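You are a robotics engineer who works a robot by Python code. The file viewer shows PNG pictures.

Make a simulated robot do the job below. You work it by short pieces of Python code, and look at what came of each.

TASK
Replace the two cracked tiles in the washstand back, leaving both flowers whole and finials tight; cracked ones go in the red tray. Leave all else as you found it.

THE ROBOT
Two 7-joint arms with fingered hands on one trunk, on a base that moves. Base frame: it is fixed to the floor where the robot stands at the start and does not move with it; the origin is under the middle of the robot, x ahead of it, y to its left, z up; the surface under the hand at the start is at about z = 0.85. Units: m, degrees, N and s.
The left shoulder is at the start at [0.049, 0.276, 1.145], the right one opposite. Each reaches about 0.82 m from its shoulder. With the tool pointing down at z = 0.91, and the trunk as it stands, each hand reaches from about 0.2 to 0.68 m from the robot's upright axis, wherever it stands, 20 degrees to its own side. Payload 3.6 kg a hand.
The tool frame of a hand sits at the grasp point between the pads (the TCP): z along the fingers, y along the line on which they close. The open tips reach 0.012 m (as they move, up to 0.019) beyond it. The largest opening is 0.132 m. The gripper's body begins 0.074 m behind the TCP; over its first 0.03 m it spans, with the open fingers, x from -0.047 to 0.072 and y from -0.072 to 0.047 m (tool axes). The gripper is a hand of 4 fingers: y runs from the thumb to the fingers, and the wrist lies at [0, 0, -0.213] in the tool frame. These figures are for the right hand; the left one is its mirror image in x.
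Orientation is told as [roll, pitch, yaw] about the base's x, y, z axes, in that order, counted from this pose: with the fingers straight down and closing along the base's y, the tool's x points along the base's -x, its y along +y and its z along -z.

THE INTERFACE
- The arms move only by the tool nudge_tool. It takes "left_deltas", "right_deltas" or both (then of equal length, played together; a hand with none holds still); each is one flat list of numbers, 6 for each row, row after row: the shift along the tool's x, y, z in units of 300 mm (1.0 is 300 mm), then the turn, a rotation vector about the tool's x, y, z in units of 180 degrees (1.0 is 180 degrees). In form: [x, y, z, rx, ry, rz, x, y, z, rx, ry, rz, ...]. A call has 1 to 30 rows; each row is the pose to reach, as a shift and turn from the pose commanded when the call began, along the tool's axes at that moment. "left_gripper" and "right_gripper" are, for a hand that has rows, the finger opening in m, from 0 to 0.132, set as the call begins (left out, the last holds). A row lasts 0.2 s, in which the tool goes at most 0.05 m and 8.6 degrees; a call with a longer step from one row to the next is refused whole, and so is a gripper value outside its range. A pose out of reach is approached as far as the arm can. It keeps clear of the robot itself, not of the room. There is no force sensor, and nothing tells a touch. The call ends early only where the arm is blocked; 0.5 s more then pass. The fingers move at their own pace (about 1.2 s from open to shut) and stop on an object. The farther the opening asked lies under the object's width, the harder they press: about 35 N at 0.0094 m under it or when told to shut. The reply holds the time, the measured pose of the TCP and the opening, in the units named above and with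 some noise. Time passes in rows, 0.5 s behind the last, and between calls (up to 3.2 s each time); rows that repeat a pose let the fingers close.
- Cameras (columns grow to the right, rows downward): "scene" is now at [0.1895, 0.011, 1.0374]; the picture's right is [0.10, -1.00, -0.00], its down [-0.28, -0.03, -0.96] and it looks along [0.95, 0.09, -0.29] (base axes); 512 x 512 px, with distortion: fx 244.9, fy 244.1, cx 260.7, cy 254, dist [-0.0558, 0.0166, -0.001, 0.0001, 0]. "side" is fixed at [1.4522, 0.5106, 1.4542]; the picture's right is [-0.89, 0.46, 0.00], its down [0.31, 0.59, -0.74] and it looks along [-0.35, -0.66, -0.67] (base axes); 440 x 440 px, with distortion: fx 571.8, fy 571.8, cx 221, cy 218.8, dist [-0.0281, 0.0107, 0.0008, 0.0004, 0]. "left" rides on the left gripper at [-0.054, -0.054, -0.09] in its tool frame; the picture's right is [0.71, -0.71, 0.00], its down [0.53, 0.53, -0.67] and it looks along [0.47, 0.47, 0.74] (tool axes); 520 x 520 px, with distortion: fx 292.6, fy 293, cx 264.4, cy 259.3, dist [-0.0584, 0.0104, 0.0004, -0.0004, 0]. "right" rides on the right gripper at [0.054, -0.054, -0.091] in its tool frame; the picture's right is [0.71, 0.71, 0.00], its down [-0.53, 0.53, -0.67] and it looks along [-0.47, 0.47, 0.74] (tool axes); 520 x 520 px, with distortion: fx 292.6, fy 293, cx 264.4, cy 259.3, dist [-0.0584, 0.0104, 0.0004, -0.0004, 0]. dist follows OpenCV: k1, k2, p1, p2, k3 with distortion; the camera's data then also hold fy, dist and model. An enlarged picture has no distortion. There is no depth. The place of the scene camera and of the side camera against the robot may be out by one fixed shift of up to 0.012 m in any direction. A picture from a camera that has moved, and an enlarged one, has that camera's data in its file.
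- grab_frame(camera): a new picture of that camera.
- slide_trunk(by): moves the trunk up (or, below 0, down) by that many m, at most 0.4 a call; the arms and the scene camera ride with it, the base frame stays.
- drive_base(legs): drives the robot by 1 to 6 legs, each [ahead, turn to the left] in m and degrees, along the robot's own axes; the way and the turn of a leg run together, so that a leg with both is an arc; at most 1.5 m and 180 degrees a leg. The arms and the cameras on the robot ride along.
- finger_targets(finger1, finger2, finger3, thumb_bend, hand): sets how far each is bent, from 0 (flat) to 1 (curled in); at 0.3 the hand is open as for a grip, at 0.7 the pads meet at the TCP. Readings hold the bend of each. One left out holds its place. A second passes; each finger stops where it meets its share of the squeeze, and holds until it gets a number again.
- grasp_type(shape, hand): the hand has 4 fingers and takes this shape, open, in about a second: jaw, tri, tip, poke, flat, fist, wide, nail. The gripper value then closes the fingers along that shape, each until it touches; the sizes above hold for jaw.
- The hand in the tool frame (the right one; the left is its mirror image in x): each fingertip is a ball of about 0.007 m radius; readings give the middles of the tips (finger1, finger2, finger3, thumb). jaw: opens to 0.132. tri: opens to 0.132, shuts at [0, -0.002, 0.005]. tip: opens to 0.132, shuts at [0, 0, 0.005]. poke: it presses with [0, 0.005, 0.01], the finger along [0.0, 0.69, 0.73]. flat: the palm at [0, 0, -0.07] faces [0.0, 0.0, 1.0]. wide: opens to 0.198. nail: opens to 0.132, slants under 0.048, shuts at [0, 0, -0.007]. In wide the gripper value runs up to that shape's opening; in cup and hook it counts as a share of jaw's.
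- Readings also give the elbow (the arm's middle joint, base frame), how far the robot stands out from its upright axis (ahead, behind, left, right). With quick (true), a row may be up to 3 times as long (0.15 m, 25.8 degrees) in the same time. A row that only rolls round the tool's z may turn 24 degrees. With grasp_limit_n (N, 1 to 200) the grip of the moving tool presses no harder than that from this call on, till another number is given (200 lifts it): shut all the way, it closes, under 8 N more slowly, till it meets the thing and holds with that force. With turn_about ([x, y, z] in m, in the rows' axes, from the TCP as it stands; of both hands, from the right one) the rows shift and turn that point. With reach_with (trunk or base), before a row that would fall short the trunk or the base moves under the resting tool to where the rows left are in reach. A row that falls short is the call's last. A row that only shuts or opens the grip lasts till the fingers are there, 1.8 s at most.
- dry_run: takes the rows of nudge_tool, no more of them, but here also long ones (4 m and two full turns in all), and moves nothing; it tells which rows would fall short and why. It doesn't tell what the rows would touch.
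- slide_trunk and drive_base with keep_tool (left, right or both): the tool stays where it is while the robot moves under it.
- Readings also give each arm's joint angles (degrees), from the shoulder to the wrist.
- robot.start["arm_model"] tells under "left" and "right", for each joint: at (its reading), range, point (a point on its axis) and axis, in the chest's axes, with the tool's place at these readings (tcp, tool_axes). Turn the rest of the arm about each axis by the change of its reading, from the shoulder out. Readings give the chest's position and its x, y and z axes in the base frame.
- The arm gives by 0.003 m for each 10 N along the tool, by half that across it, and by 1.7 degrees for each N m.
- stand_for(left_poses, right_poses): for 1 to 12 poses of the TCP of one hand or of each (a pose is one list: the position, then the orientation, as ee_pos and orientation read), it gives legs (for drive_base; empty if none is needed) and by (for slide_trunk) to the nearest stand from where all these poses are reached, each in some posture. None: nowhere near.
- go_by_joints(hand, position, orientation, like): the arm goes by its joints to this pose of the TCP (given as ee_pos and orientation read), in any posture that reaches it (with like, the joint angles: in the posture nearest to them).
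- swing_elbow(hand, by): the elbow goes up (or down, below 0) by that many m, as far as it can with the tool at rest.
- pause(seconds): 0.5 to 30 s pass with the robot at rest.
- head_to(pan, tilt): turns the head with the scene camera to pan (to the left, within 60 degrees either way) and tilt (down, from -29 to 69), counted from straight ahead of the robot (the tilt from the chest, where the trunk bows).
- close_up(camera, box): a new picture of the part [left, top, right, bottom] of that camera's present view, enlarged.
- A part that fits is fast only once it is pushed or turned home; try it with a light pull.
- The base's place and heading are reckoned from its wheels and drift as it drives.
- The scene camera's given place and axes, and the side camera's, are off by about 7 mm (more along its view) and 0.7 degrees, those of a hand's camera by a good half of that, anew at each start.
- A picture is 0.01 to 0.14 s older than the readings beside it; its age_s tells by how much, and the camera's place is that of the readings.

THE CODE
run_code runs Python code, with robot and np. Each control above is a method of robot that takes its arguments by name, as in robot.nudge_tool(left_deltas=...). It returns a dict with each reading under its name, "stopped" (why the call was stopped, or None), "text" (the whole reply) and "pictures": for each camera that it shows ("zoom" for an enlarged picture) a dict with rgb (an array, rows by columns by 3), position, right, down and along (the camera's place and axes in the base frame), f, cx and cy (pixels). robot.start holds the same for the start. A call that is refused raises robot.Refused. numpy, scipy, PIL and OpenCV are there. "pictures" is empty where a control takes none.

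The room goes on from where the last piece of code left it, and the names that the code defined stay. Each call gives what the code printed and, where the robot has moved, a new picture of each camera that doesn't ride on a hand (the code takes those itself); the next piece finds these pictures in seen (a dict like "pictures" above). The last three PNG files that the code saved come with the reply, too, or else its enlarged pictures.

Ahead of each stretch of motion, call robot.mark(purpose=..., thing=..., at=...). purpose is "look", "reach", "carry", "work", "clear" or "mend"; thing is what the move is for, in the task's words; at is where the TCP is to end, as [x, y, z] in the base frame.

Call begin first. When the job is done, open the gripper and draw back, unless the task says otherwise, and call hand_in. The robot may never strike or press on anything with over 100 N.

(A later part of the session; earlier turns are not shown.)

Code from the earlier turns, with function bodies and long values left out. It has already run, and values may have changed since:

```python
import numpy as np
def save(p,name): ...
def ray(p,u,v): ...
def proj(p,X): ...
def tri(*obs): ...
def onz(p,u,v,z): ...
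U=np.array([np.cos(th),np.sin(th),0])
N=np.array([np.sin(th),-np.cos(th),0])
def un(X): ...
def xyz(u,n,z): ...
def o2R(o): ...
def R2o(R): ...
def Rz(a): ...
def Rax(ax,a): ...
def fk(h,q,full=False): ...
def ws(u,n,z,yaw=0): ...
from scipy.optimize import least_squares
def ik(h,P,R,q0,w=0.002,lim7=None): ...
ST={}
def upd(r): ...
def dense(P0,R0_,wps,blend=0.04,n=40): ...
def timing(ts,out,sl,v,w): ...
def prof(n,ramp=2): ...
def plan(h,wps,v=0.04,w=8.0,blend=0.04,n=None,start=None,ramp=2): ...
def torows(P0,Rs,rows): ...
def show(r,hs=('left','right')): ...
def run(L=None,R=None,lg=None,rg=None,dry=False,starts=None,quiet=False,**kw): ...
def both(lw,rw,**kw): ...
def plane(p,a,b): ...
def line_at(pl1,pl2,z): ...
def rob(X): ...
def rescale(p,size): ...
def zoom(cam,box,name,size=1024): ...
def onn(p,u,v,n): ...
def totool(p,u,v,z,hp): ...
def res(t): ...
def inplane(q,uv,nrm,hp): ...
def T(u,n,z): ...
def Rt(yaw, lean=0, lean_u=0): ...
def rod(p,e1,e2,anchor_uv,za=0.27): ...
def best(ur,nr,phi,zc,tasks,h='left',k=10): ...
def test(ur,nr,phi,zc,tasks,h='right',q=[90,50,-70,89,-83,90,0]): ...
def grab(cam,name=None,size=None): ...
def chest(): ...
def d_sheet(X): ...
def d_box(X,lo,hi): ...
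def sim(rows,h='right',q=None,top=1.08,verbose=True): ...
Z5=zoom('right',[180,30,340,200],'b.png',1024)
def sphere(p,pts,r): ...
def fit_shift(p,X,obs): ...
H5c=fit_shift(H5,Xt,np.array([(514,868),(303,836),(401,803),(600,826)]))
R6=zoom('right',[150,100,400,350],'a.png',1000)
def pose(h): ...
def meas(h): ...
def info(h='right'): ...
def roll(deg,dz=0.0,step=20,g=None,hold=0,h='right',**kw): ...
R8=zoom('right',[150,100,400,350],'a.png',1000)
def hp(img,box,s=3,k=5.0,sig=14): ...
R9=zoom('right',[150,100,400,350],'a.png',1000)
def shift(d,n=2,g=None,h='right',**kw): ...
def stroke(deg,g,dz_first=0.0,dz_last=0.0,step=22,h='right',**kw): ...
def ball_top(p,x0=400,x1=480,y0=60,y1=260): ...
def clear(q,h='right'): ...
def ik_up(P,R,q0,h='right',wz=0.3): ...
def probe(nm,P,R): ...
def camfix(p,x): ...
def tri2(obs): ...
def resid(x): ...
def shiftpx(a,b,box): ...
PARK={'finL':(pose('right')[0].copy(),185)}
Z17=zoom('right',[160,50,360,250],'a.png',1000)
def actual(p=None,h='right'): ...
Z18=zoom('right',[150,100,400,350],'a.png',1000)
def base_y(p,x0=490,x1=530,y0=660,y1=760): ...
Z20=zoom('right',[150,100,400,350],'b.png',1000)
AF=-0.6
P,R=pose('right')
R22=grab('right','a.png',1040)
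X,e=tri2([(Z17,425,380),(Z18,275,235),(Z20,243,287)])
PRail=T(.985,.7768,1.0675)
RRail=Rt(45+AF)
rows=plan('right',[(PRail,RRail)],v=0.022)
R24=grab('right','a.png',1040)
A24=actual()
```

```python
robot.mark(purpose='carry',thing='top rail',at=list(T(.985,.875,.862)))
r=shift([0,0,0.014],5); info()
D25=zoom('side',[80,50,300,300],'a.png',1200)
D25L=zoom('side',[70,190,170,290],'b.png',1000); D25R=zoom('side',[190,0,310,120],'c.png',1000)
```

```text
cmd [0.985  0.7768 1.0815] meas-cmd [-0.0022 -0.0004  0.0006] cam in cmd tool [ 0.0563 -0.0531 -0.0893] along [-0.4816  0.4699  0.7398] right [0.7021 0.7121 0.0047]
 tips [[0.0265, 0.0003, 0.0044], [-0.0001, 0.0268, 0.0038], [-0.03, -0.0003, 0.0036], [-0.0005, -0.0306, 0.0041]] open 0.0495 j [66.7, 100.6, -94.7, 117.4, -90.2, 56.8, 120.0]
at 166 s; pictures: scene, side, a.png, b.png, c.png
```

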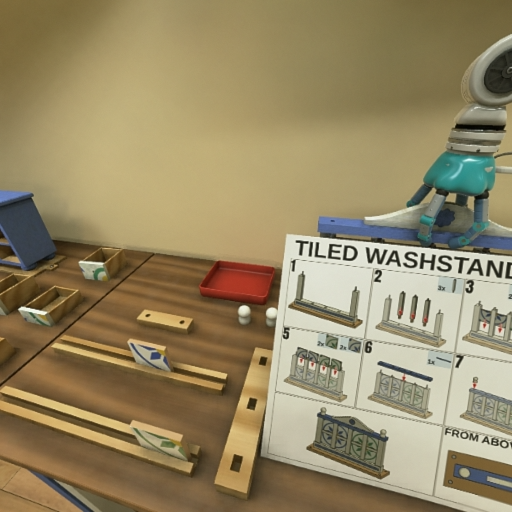

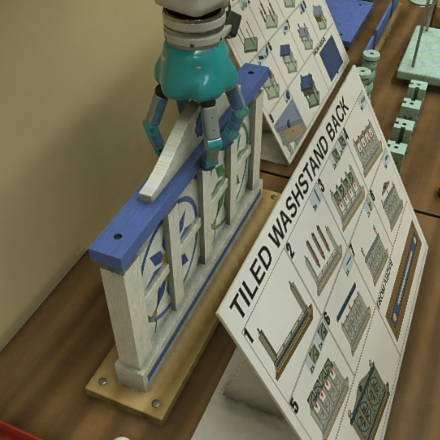

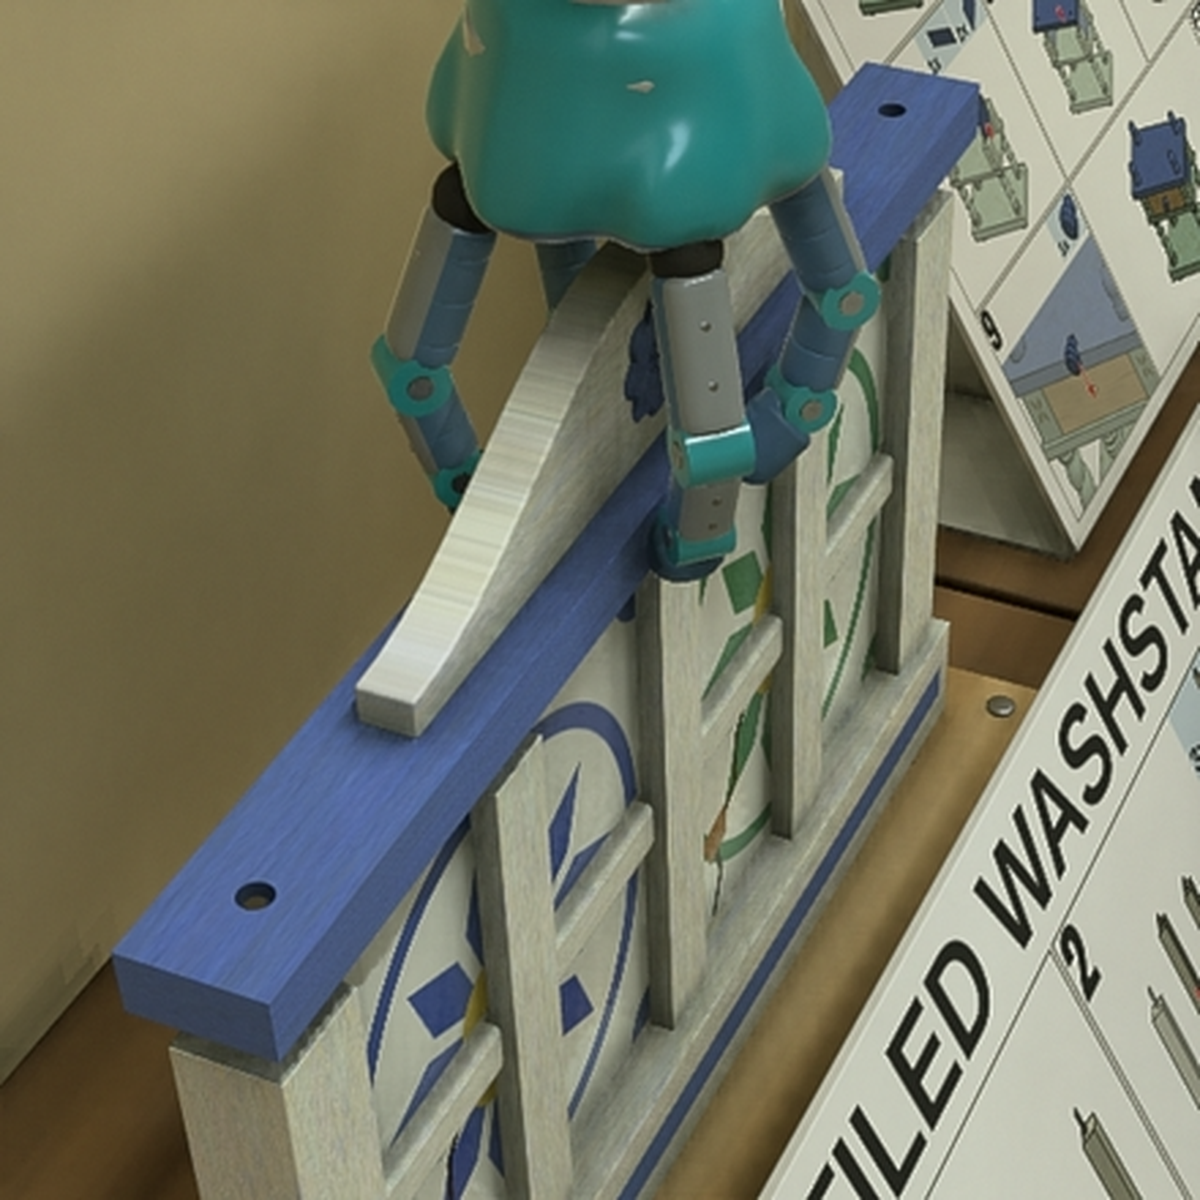

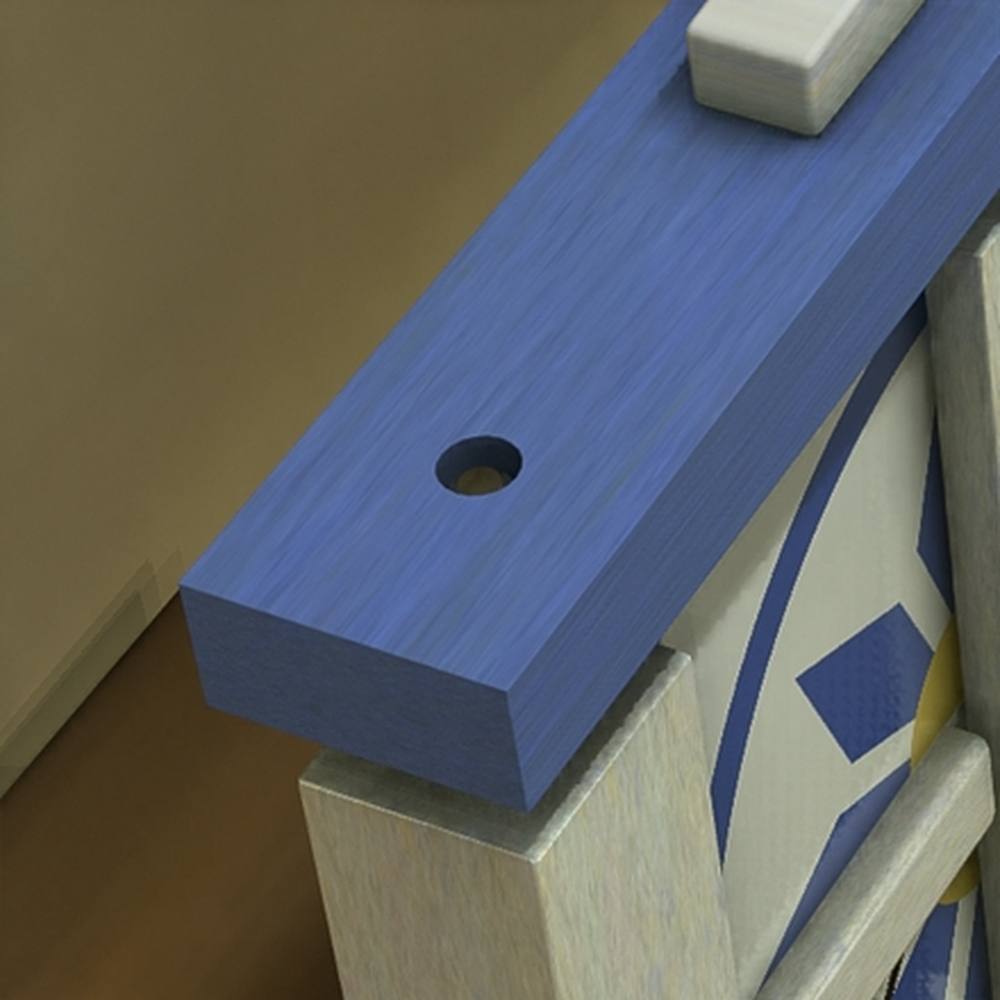

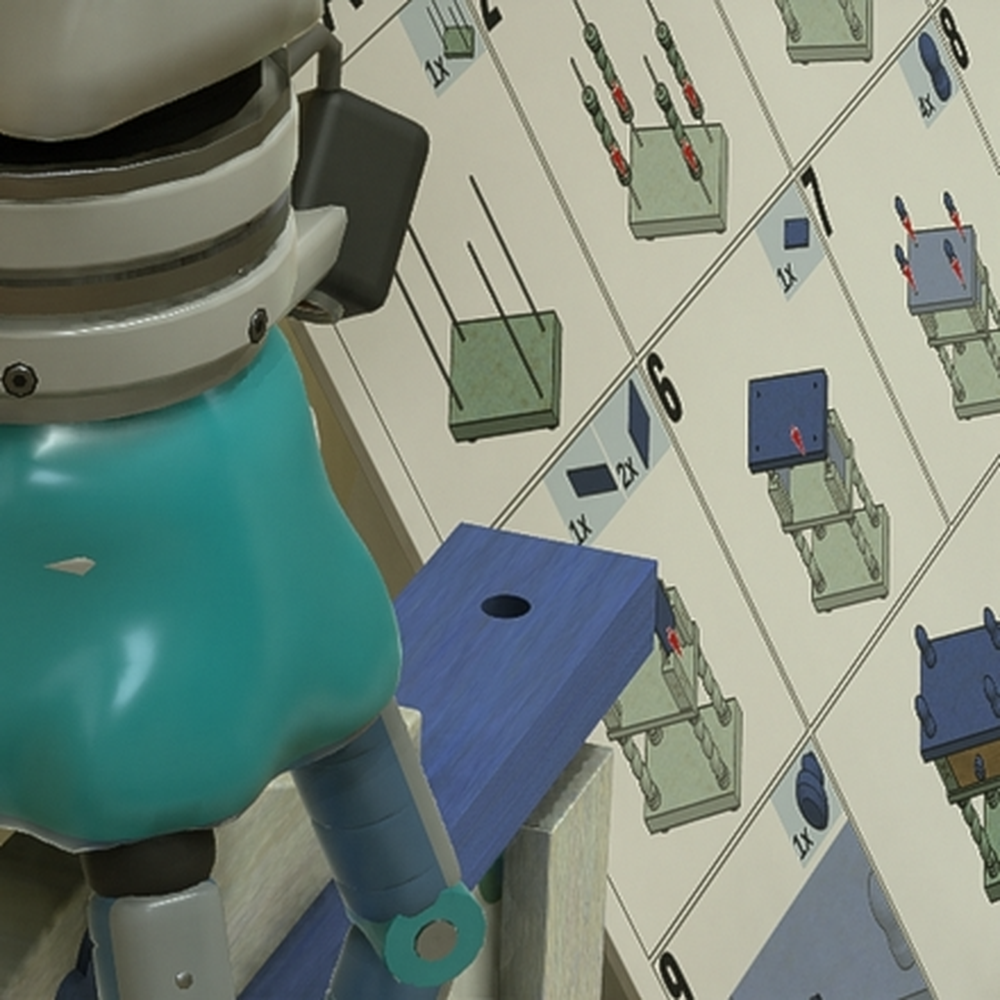

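```python
r=shift([0,0,0.018],3); info()
A26=actual(); print(un(A26[0]),R2o(A26[1]))
D26=zoom('side',[80,30,300,300],'a.png',1200)
D26L=zoom('side',[70,190,170,290],None,1000); D26R=zoom('side',[190,0,310,120],None,1000)
H26=zoom('scene',[295,175,380,260],'b.png',1000)
print('wall',[un(onz(R22,*uv,0.848)) for uv in [(180,0),(258,280)]],[un(onz(R24,*uv,0.848)) for uv in [(80,0),(218,365)]],'plate',un(onz(R22,430,0,0.861)))
PRP=T(.985,.886,.860)
rows=plan('right',[(PRail+[0,0,.045],RRail),(T(.985,.884,1.112),RRail),(PRP+[0,0,.025],RRail),(PRP,RRail)],v=[.015,.035,.04,.01],blend=[0.008,.04,.01])
print(len(rows)); sim(rows,top=1.065); run(R=rows,dry=True)
```

```text
cmd [0.985  0.7768 1.0995] meas-cmd [-0.0026 -0.0002 -0.0011] cam in cmd tool [ 0.057  -0.054  -0.0895] along [-0.4824  0.4697  0.7394] right [0.7013 0.7129 0.0047]
 tips [[0.0265, 0.0003, 0.0044], [-0.0001, 0.0268, 0.0038], [-0.03, -0.0003, 0.0036], [-0.0005, -0.0306, 0.0041]] open 0.0492 j [68.1, 102.6, -93.3, 118.6, -88.3, 59.3, 119.1]
[0.9836 0.7753 1.0993] [ 0.0488 -0.5318 -6.0382]
wall [array([0.9034, 0.9572, 0.848 ]), array([1.05  , 0.9601, 0.848 ])] [array([0.8987, 0.9591, 0.848 ]), array([1.0649, 0.9599, 0.848 ])] plate [0.9078 0.8256 0.861 ]
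14
end q [ 46.  62. -94.  56. -73.  42.  86.] elbow [0.8753 0.7169 1.2806] {'reach': (-0.0, 13), 'ang': (-0.0, 13), 'jmargin': (26.401, 0), 'fore-wall': (0.026, 13), 'fore-frame': (0.02, 13), 'hand-wall': (0.03, 8)}
14 rows: ['every row is in reach', 'right fingertips at the last pose, as now bent (base frame): [[1.296, -0.049, 0.856], [1.326, -0.025, 0.856], [1.352, -0.055, 0.857], [1.32, -0.082, 0.856]]']
at 167 s; pictures: scene, side, a.png, b.png
```

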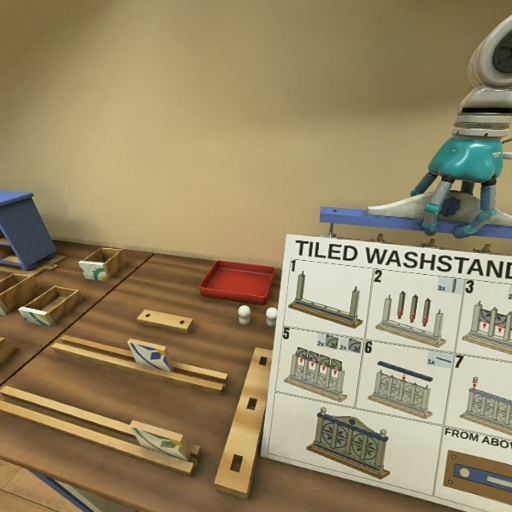

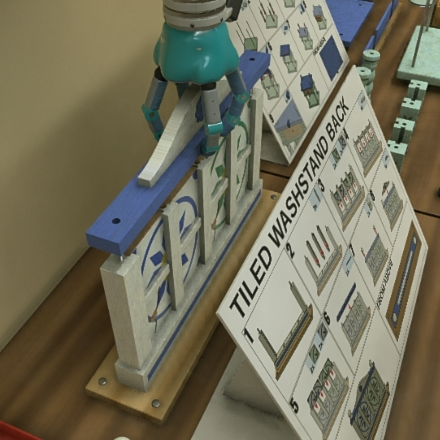

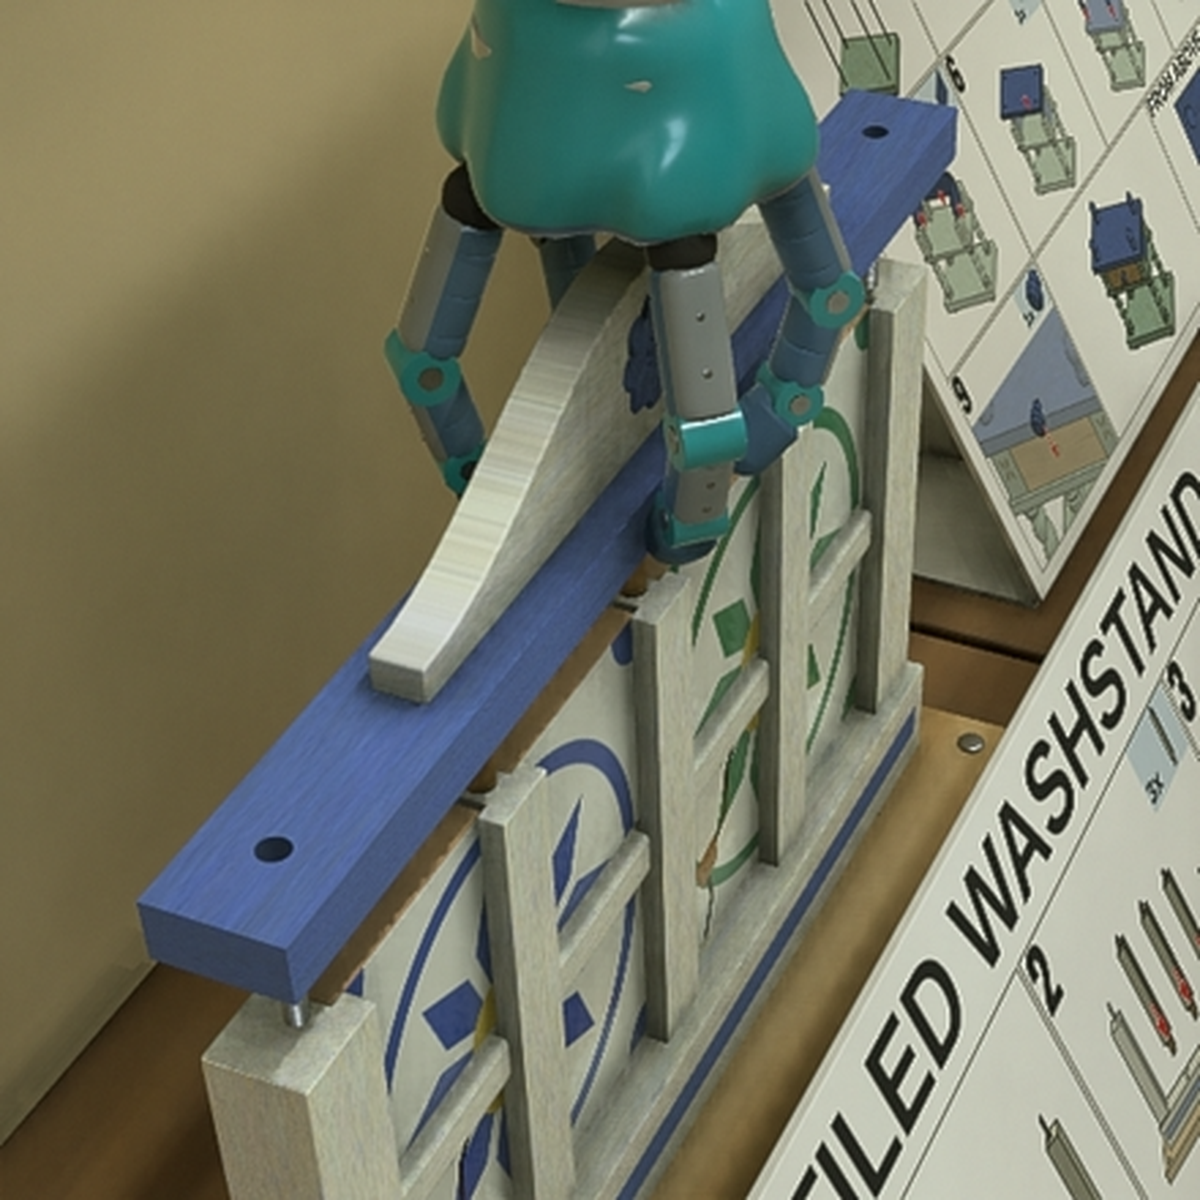

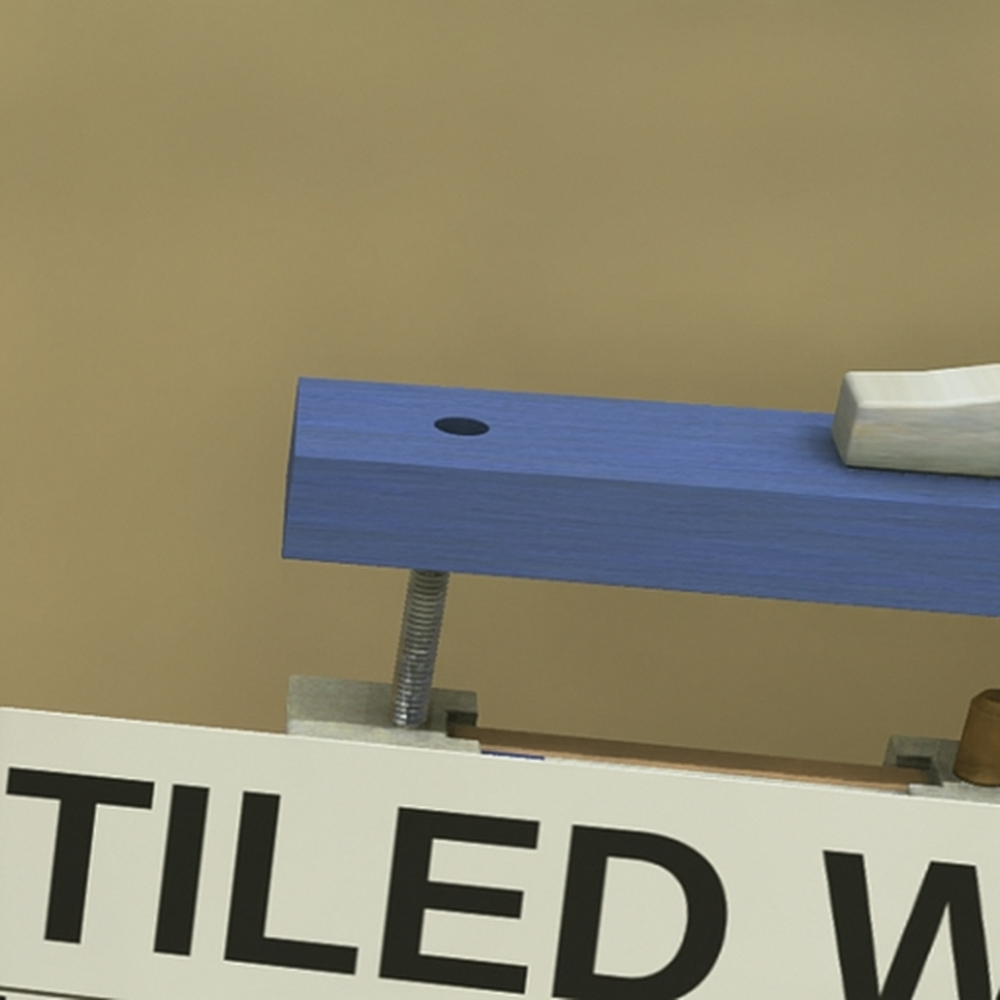

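```python
r=run(R=rows); info(); print(un(actual()[0]))
R27=grab('right','a.png',1040)
D27=zoom('side',[40,60,300,320],'b.png',1200)
```

```text
t 169.9 stopped None
right unz [0.985  0.8861 0.8616] ori [ 0.1 -0.4 -6.2] open 0.0496 jaw bend [0.59, 0.58, 0.57, 0.54] q [47.7, 63.8, -96.4, 58.1, -72.1, 40.7, 87.7]
 cmd [0.985 0.886 0.86 ] meas-cmd [0.     0.0001 0.0016] cam in cmd tool [ 0.0544 -0.0536 -0.0912] along [-0.4811  0.4697  0.7402] right [0.7018 0.7123 0.0042]
 tips [[0.0265, 0.0003, 0.0044], [-0.0001, 0.0268, 0.0038], [-0.03, -0.0003, 0.0036], [0.0002, -0.0306, 0.0024]] open 0.0496 j [47.7, 63.8, -96.4, 58.1, -72.1, 40.7, 87.7]
[0.9857 0.8859 0.8614]
at 170 s; pictures: scene, side, a.png, b.png
```

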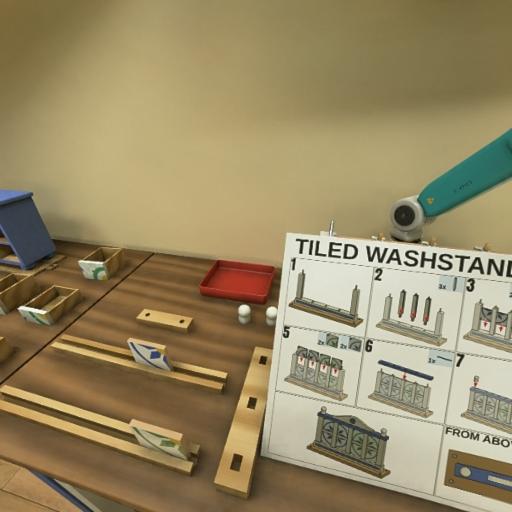

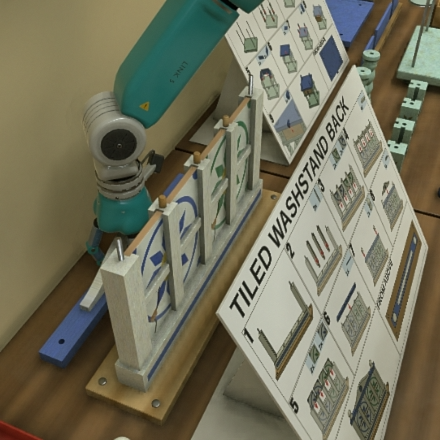

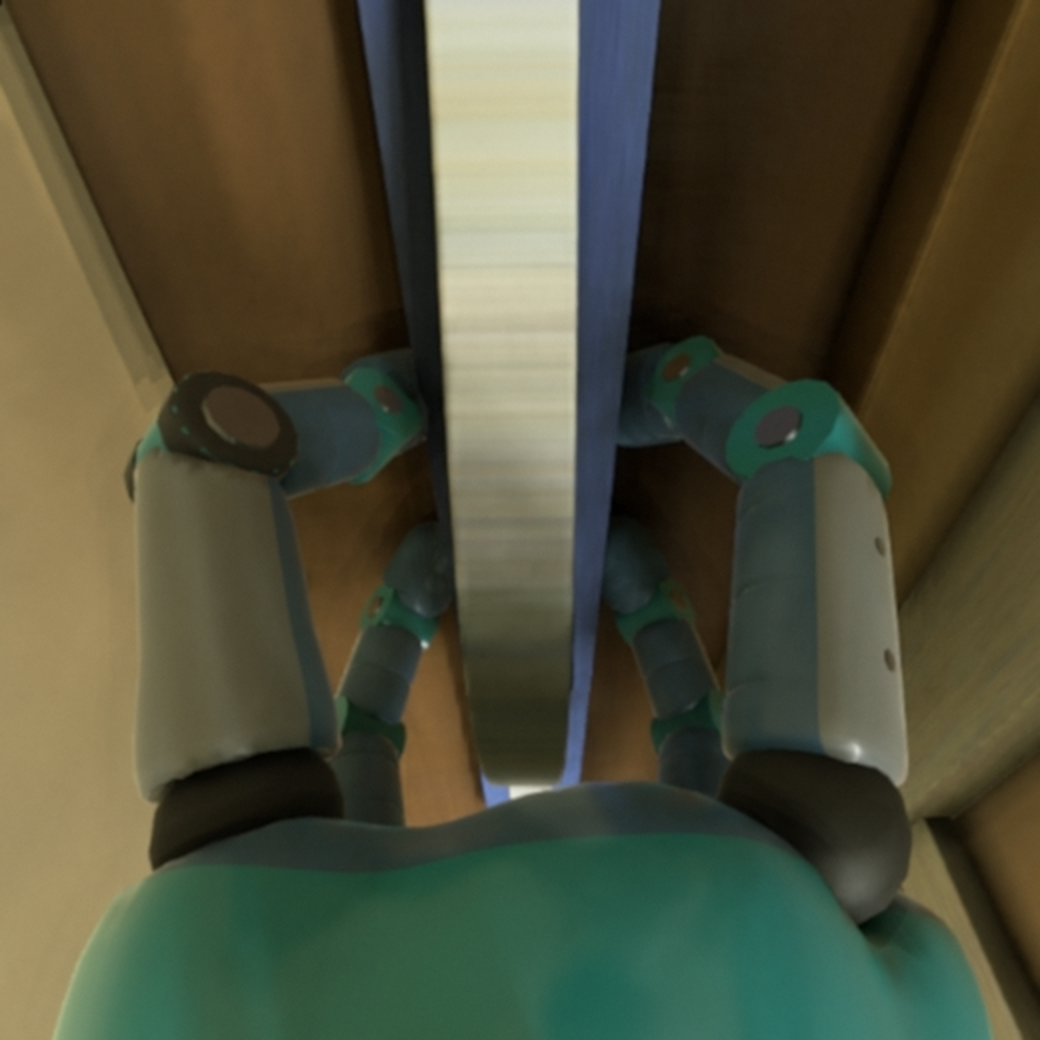

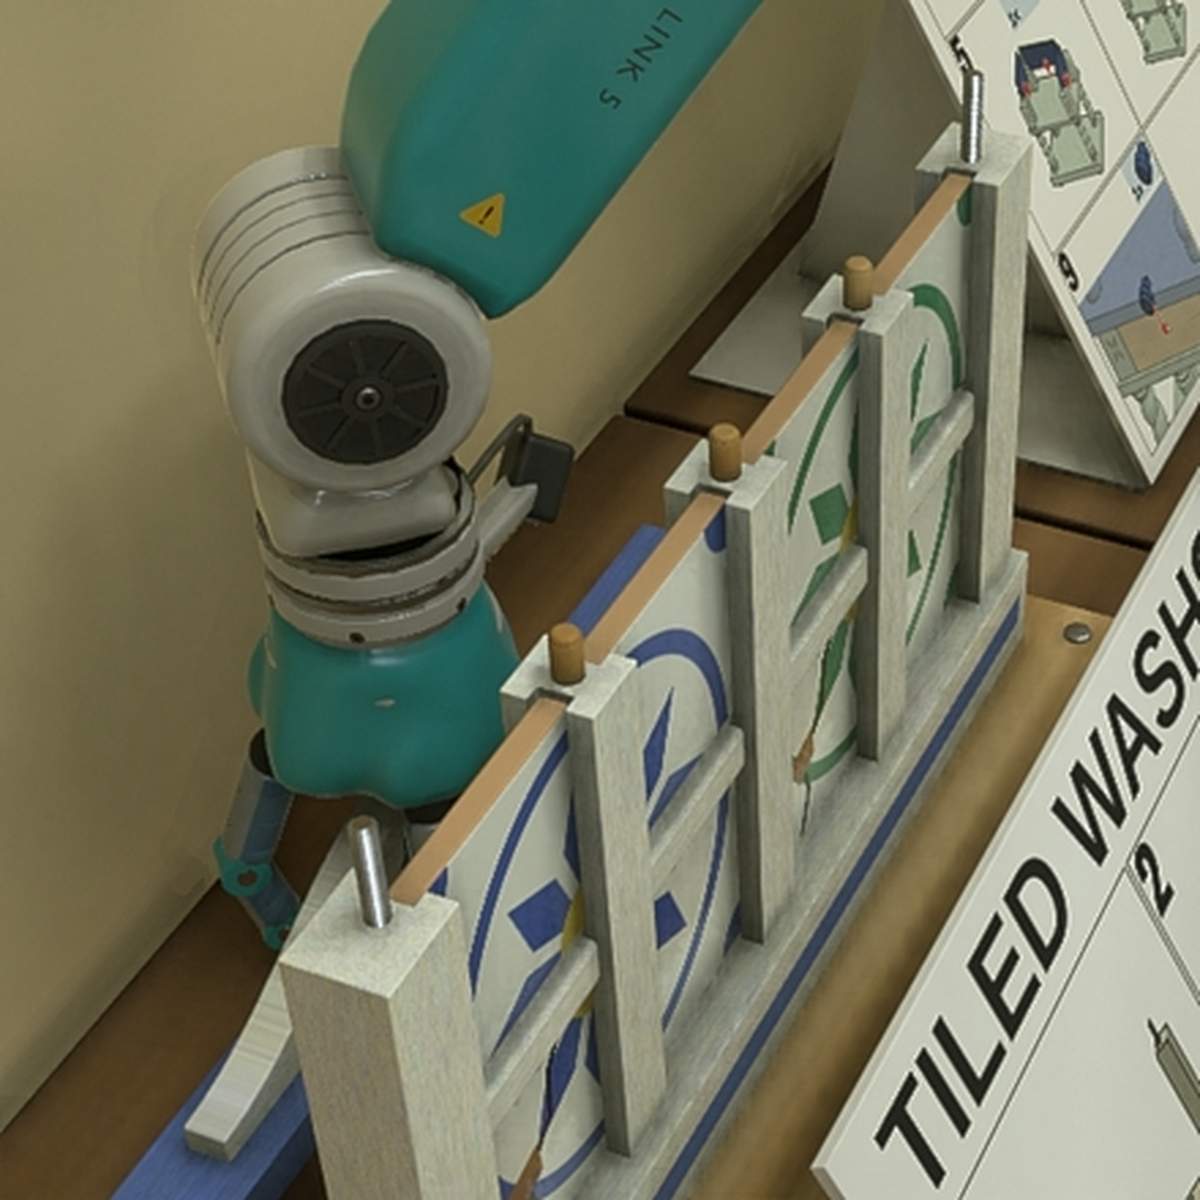

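```python
PARK['rail']=(pose('right')[0].copy(),RRail)
UF=Rz(AF)@U; NF=Rz(AF)@N; OF=T(.985,.777,0)
def F(a,b,z): return OF+a*UF+b*NF+np.array([0,0,z])
def toF(X): d=np.array(X)-OF; return np.array([d@UF,d@NF,d[2]])
def Rf(yaw,lean=0): return Rz(AF)@Rt(yaw,lean)
B1,B3=0.1253,-0.0418
P,R=pose('right')
rows=[(P,R)]+plan('right',[(P+[0,0,.09],R),(T(.995,.88,1.09),Rf(52)),(F(B1-.03,.025,1.125),Rf(105)),(F(B1,0,1.105),Rf(135))],v=[0.025,.045,.04,.03],w=8.4,blend=[0.02,.04,.03])
print(len(rows)); sim(rows,top=1.068)
robot.mark(purpose='reach',thing='upper tile of bay 1',at=list(F(B1,0,1.047)))
r=run(R=rows[:9],rg=0.068,quiet=True)
r=run(R=rows[9:],rg=0.042); info()
Z28=zoom('right',[130,60,400,330],'a.png',1200)
D28=zoom('side',[20,100,300,380],'b.png',1200)
```

```text
20
end q [ 76.  82. -92. 108. -87.  67.  41.] elbow [0.8489 0.726  1.4307] {'reach': (-0.0, 19), 'ang': (-0.0, 19), 'jmargin': (35.639, 19), 'fore-wall': (0.026, 4), 'fore-frame': (0.019, 0), 'hand-wall': (0.03, 0)}
t 176.2 stopped None
right unz [1.1088 0.7799 1.1034] ori [ 0.1  0.  83.9] open 0.0432 jaw bend [0.57, 0.58, 0.58, 0.56] q [77.3, 82.4, -93.6, 108.6, -86.9, 65.7, 40.5]
 cmd [1.1103 0.7783 1.105 ] meas-cmd [-0.0015  0.0016 -0.0016] cam in cmd tool [ 0.0561 -0.0535 -0.0895] along [-0.4732  0.4692  0.7456] right [ 0.7037  0.7105 -0.0006]
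 tips [[0.0283, -0.0007, 0.0064], [-0.0005, 0.0269, 0.0052], [-0.0276, 0.0006, 0.0048], [-0.0002, -0.0276, 0.0055]] open 0.0432 j [77.3, 82.4, -93.6, 108.6, -86.9, 65.7, 40.5]
at 176 s; pictures: scene, side, a.png, b.png
```

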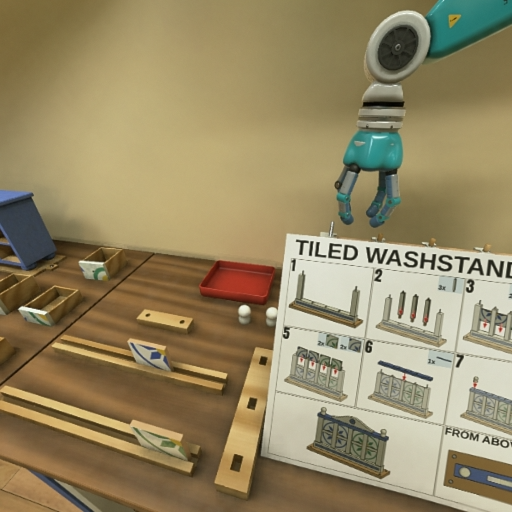

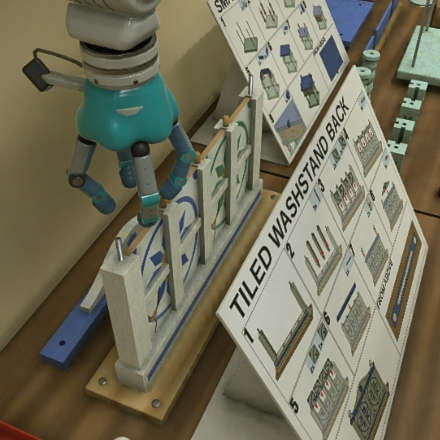

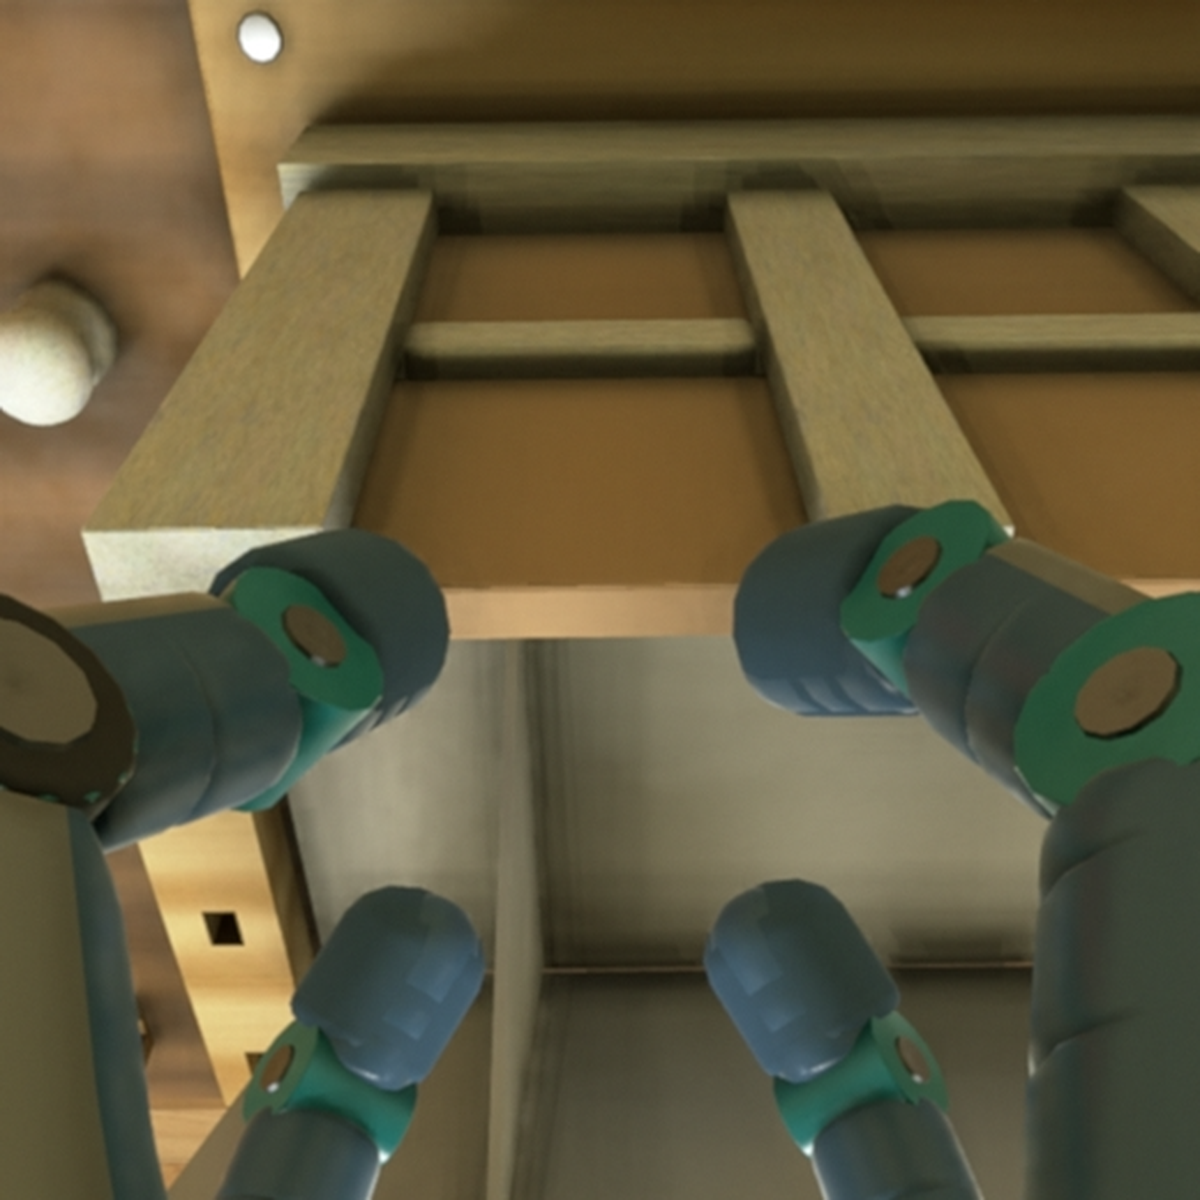

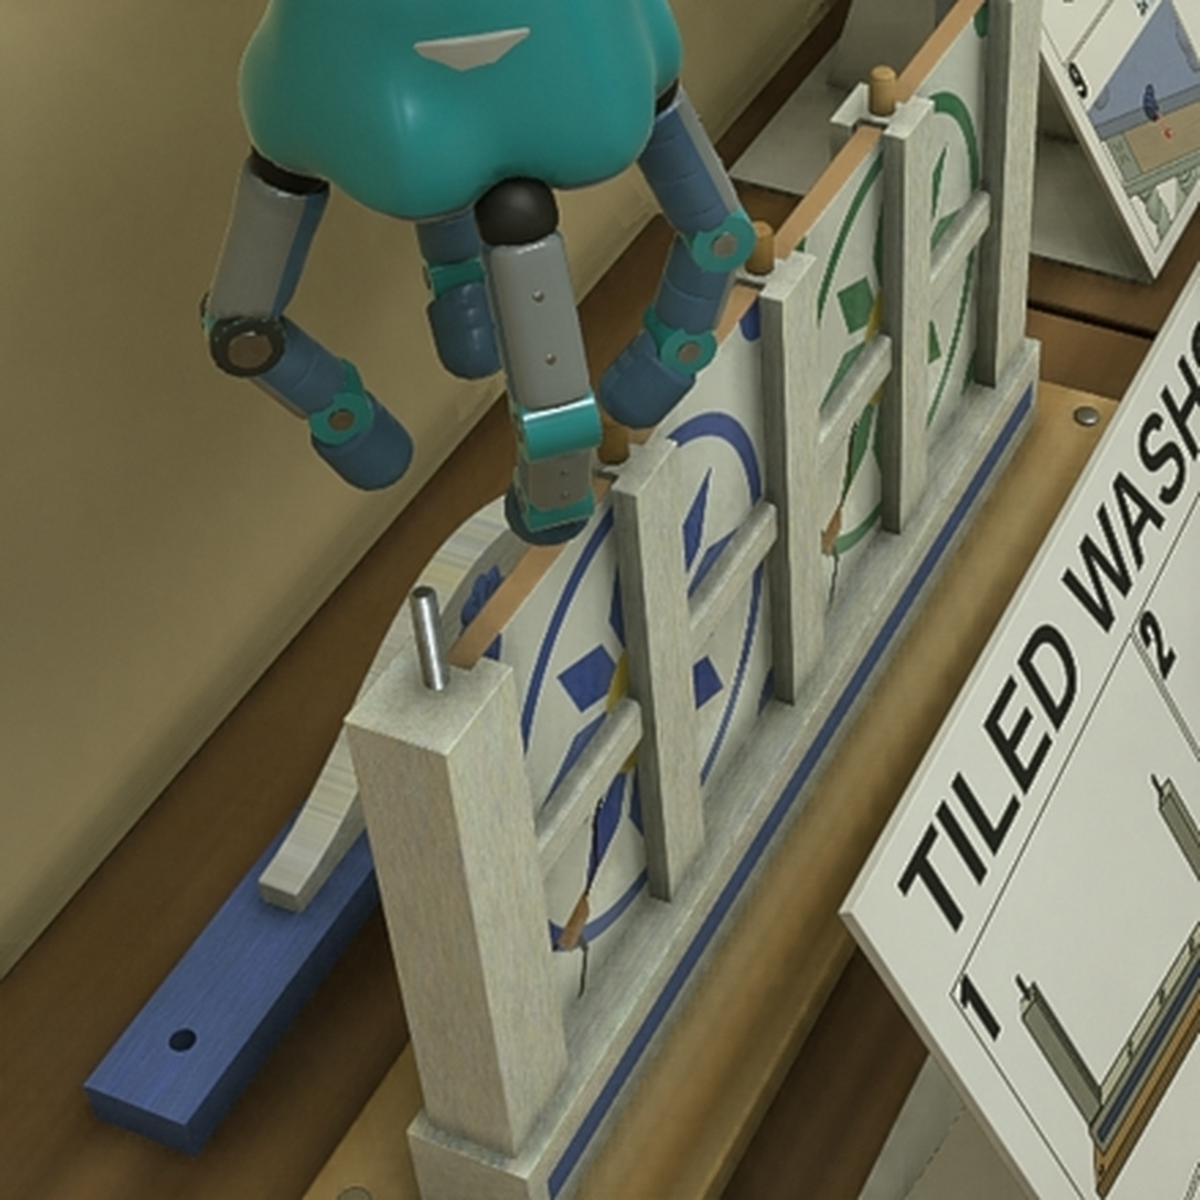

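```python
H=1.0555
def model(g):
    p,wm,tm,pin,pw,tp,hb,sh,ph=g; s=0.1664; pts=[];obs=[]
    def add(a,b,z,uv): pts.append(F(a,b,z)); obs.append(uv)
    add(pin+pw,tp/2,H,(280,962)); add(pin+pw,-tp/2,H,(389,996)); add(pin,-tp/2,H,(458,903)); add(s,0,H+sh,(364,823)); add(s,0,H,(377,921))
    for c,bl,fl,fr,pt,bo in [(p,(500,691),(590,718),(635,661),(566,631),(632,1156)),(0,(665,486),(747,509),(787,461),(724,430),(763,942)),(-p,(802,313),(880,334),(913,292),(858,262),(877,761))]:
        add(c+wm/2,tm/2,H,bl); add(c+wm/2,-tm/2,H,fl); add(c-wm/2,-tm/2,H,fr); add(c,0,H+ph,pt); add(c+wm/2,-tm/2,H-hb,bo)
    add(-pin,tp/2,H,(915,168)); add(-pin,-tp/2,H,(997,185)); add(-pin-pw,-tp/2,H,(1032,149)); add(-pin-pw,tp/2,H,(955,124)); add(-s,0,H+sh,(974,72)); add(-s,0,H,(971,159)); add(-pin,-tp/2,H-hb,(978,602))
    return np.array(pts),np.array(obs,float)
def res(x):
    X,o=model(x[6:]); return (proj(camfix(D27,x[:6]),X)-o).ravel()
s=least_squares(res,np.concatenate([np.zeros(6),[.0835,.022,.028,.156,.029,.029,.152,.028,.012]]),x_scale=0.01)
XS=s.x[:6]; G=s.x[6:]; print(XS[:3],np.degrees(XS[3:]),dict(zip('p wm tm pin pw tp hb sh ph'.split(),G.round(4))),'rms',np.sqrt(np.mean(res(s.x)**2)),np.abs(res(s.x)).max())
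def sidefix(p): return camfix(p,XS)
def onb(p,u,v,b):
    o,d=ray(p,u,v); return toF(o+d*(b-(o-OF)@NF)/(d@NF))
q=sidefix(D28)
for nm,uv,b_ in [('bar1 top right',(638,703),-.0095),('bar1 bot right',(641,744),-.0095),('bar2 top',(774,505),-.0095),('bar2 bot',(776,540),-.0095),('tile top',(560,566),-.004),('tile bot',(600,985),-.004)]: print(nm,onb(q,*uv,b_))
tb=G[5]/2
for nm,uv,b_ in [('post top out',(84,532),tb),('post top in',(325,527),tb),('post bot in',(432,191),tb),('m1 bot',(726,192),G[2]/2),('m1 bot2',(830,191),G[2]/2),('m1 top far',(1013,528),G[2]/2),('tile top back',(590,586),.004),('tile top front',(590,637),-.004),('bar top/tile',(590,378),.004),('tile bot',(590,233),.004),('bar bot edge',(590,320),.0095),('bar top edge',(590,354),.0095),('bar L',(405,345),.0095),('bar R',(755,342),.0095)]: print(nm,onb(Z28,*uv,b_))
print('hand',toF(actual(Z28)[0]))
Pm,Rm=actual(Z28); tp_=Pm+np.array(ST['right_fingertips'])@Rm.T; print(proj(q,tp_))
```

```text
[-0.015   0.0154 -0.0001] [-0.2159 -0.2692 -0.0661] {'p': np.float64(0.0831), 'wm': np.float64(0.0215), 'tm': np.float64(0.0228), 'pin': np.float64(0.1555), 'pw': np.float64(0.028), 'tp': np.float64(0.025), 'hb': np.float64(0.1531), 'sh': np.float64(0.0278), 'ph': np.float64(0.0132)} rms 1.5540640199858782 7.874136234206389
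bar1 top right [ 0.0981 -0.0095  0.9869]
bar1 bot right [ 0.0985 -0.0095  0.9718]
bar2 top [ 0.0155 -0.0095  0.987 ]
bar2 bot [ 0.015  -0.0095  0.9732]
tile top [ 0.1183 -0.004   1.0507]
tile bot [ 0.1228 -0.004   0.8959]
post top out [0.1828 0.0125 1.0596]
post top in [0.1552 0.0125 1.0586]
post bot in [0.158  0.0125 0.9034]
m1 bot [0.0966 0.0114 0.9008]
m1 bot2 [0.0747 0.0114 0.9004]
m1 top far [0.0752 0.0114 1.0575]
tile top back [0.1246 0.004  1.0571]
tile top front [ 0.1247 -0.004   1.0554]
bar top/tile [0.1249 0.004  0.9875]
tile bot [0.1252 0.004  0.902 ]
bar bot edge [0.1249 0.0095 0.9764]
bar top edge [0.1248 0.0095 0.9926]
bar L [0.1543 0.0095 0.9881]
bar R [0.0985 0.0095 0.9875]
hand [0.1233 0.0012 1.104 ]
[[473.9675 345.7647]
 [627.1265 387.9061]
 [546.7803 490.4504]
 [386.5548 446.4973]]
at 176 s; pictures: none, as the robot has not moved
```

```python
B1,B3=0.1247,-0.0415
PU1=F(.127,-.0015,1.0475)
rows=plan('right',[(PU1+[0,0,.03],Rf(135)),(PU1,Rf(135))],v=0.018,blend=0.01)
r=run(R=rows,quiet=True); info()
Z29=zoom('right',[130,60,400,330],'a.png',1000); print(toF(actual(Z29)[0]))
r=run(R=[(PU1,Rf(135))]*3,rg=0.0,grasp_limit_n=10,quiet=True); info()
Z30=zoom('right',[130,100,400,370],'b.png',1000); print(toF(actual(Z30)[0]))
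D30=zoom('side',[80,160,220,300],'c.png',1000)
```

```text
cmd [1.112  0.7768 1.0475] meas-cmd [-0.0019  0.0007 -0.0002] cam in cmd tool [ 0.0563 -0.0534 -0.0905] along [-0.4747  0.4698  0.7443] right [ 0.7026  0.7116 -0.0012]
 tips [[0.0283, -0.0007, 0.0064], [-0.0005, 0.0269, 0.0052], [-0.0276, 0.0006, 0.0048], [-0.0002, -0.0276, 0.0055]] open 0.0432 j [71.5, 77.6, -95.1, 105.3, -91.8, 60.0, 42.4]
[ 0.1248 -0.0005  1.0477]
 cmd [1.112  0.7768 1.0475] meas-cmd [-0.002   0.0009 -0.0004] cam in cmd tool [ 0.0565 -0.0533 -0.0902] along [-0.4749  0.4697  0.7442] right [ 0.7022  0.712  -0.0013]
 tips [[0.0114, 0.0, 0.005], [0.0, 0.0117, 0.0051], [-0.012, 0.0001, 0.0056], [-0.0001, -0.0106, 0.0045]] open 0.0103 j [71.5, 77.6, -95.1, 105.2, -91.8, 60.0, 42.4]
[ 0.1247 -0.0004  1.0474]
at 180 s; pictures: scene, side, a.png, b.png, c.png
```

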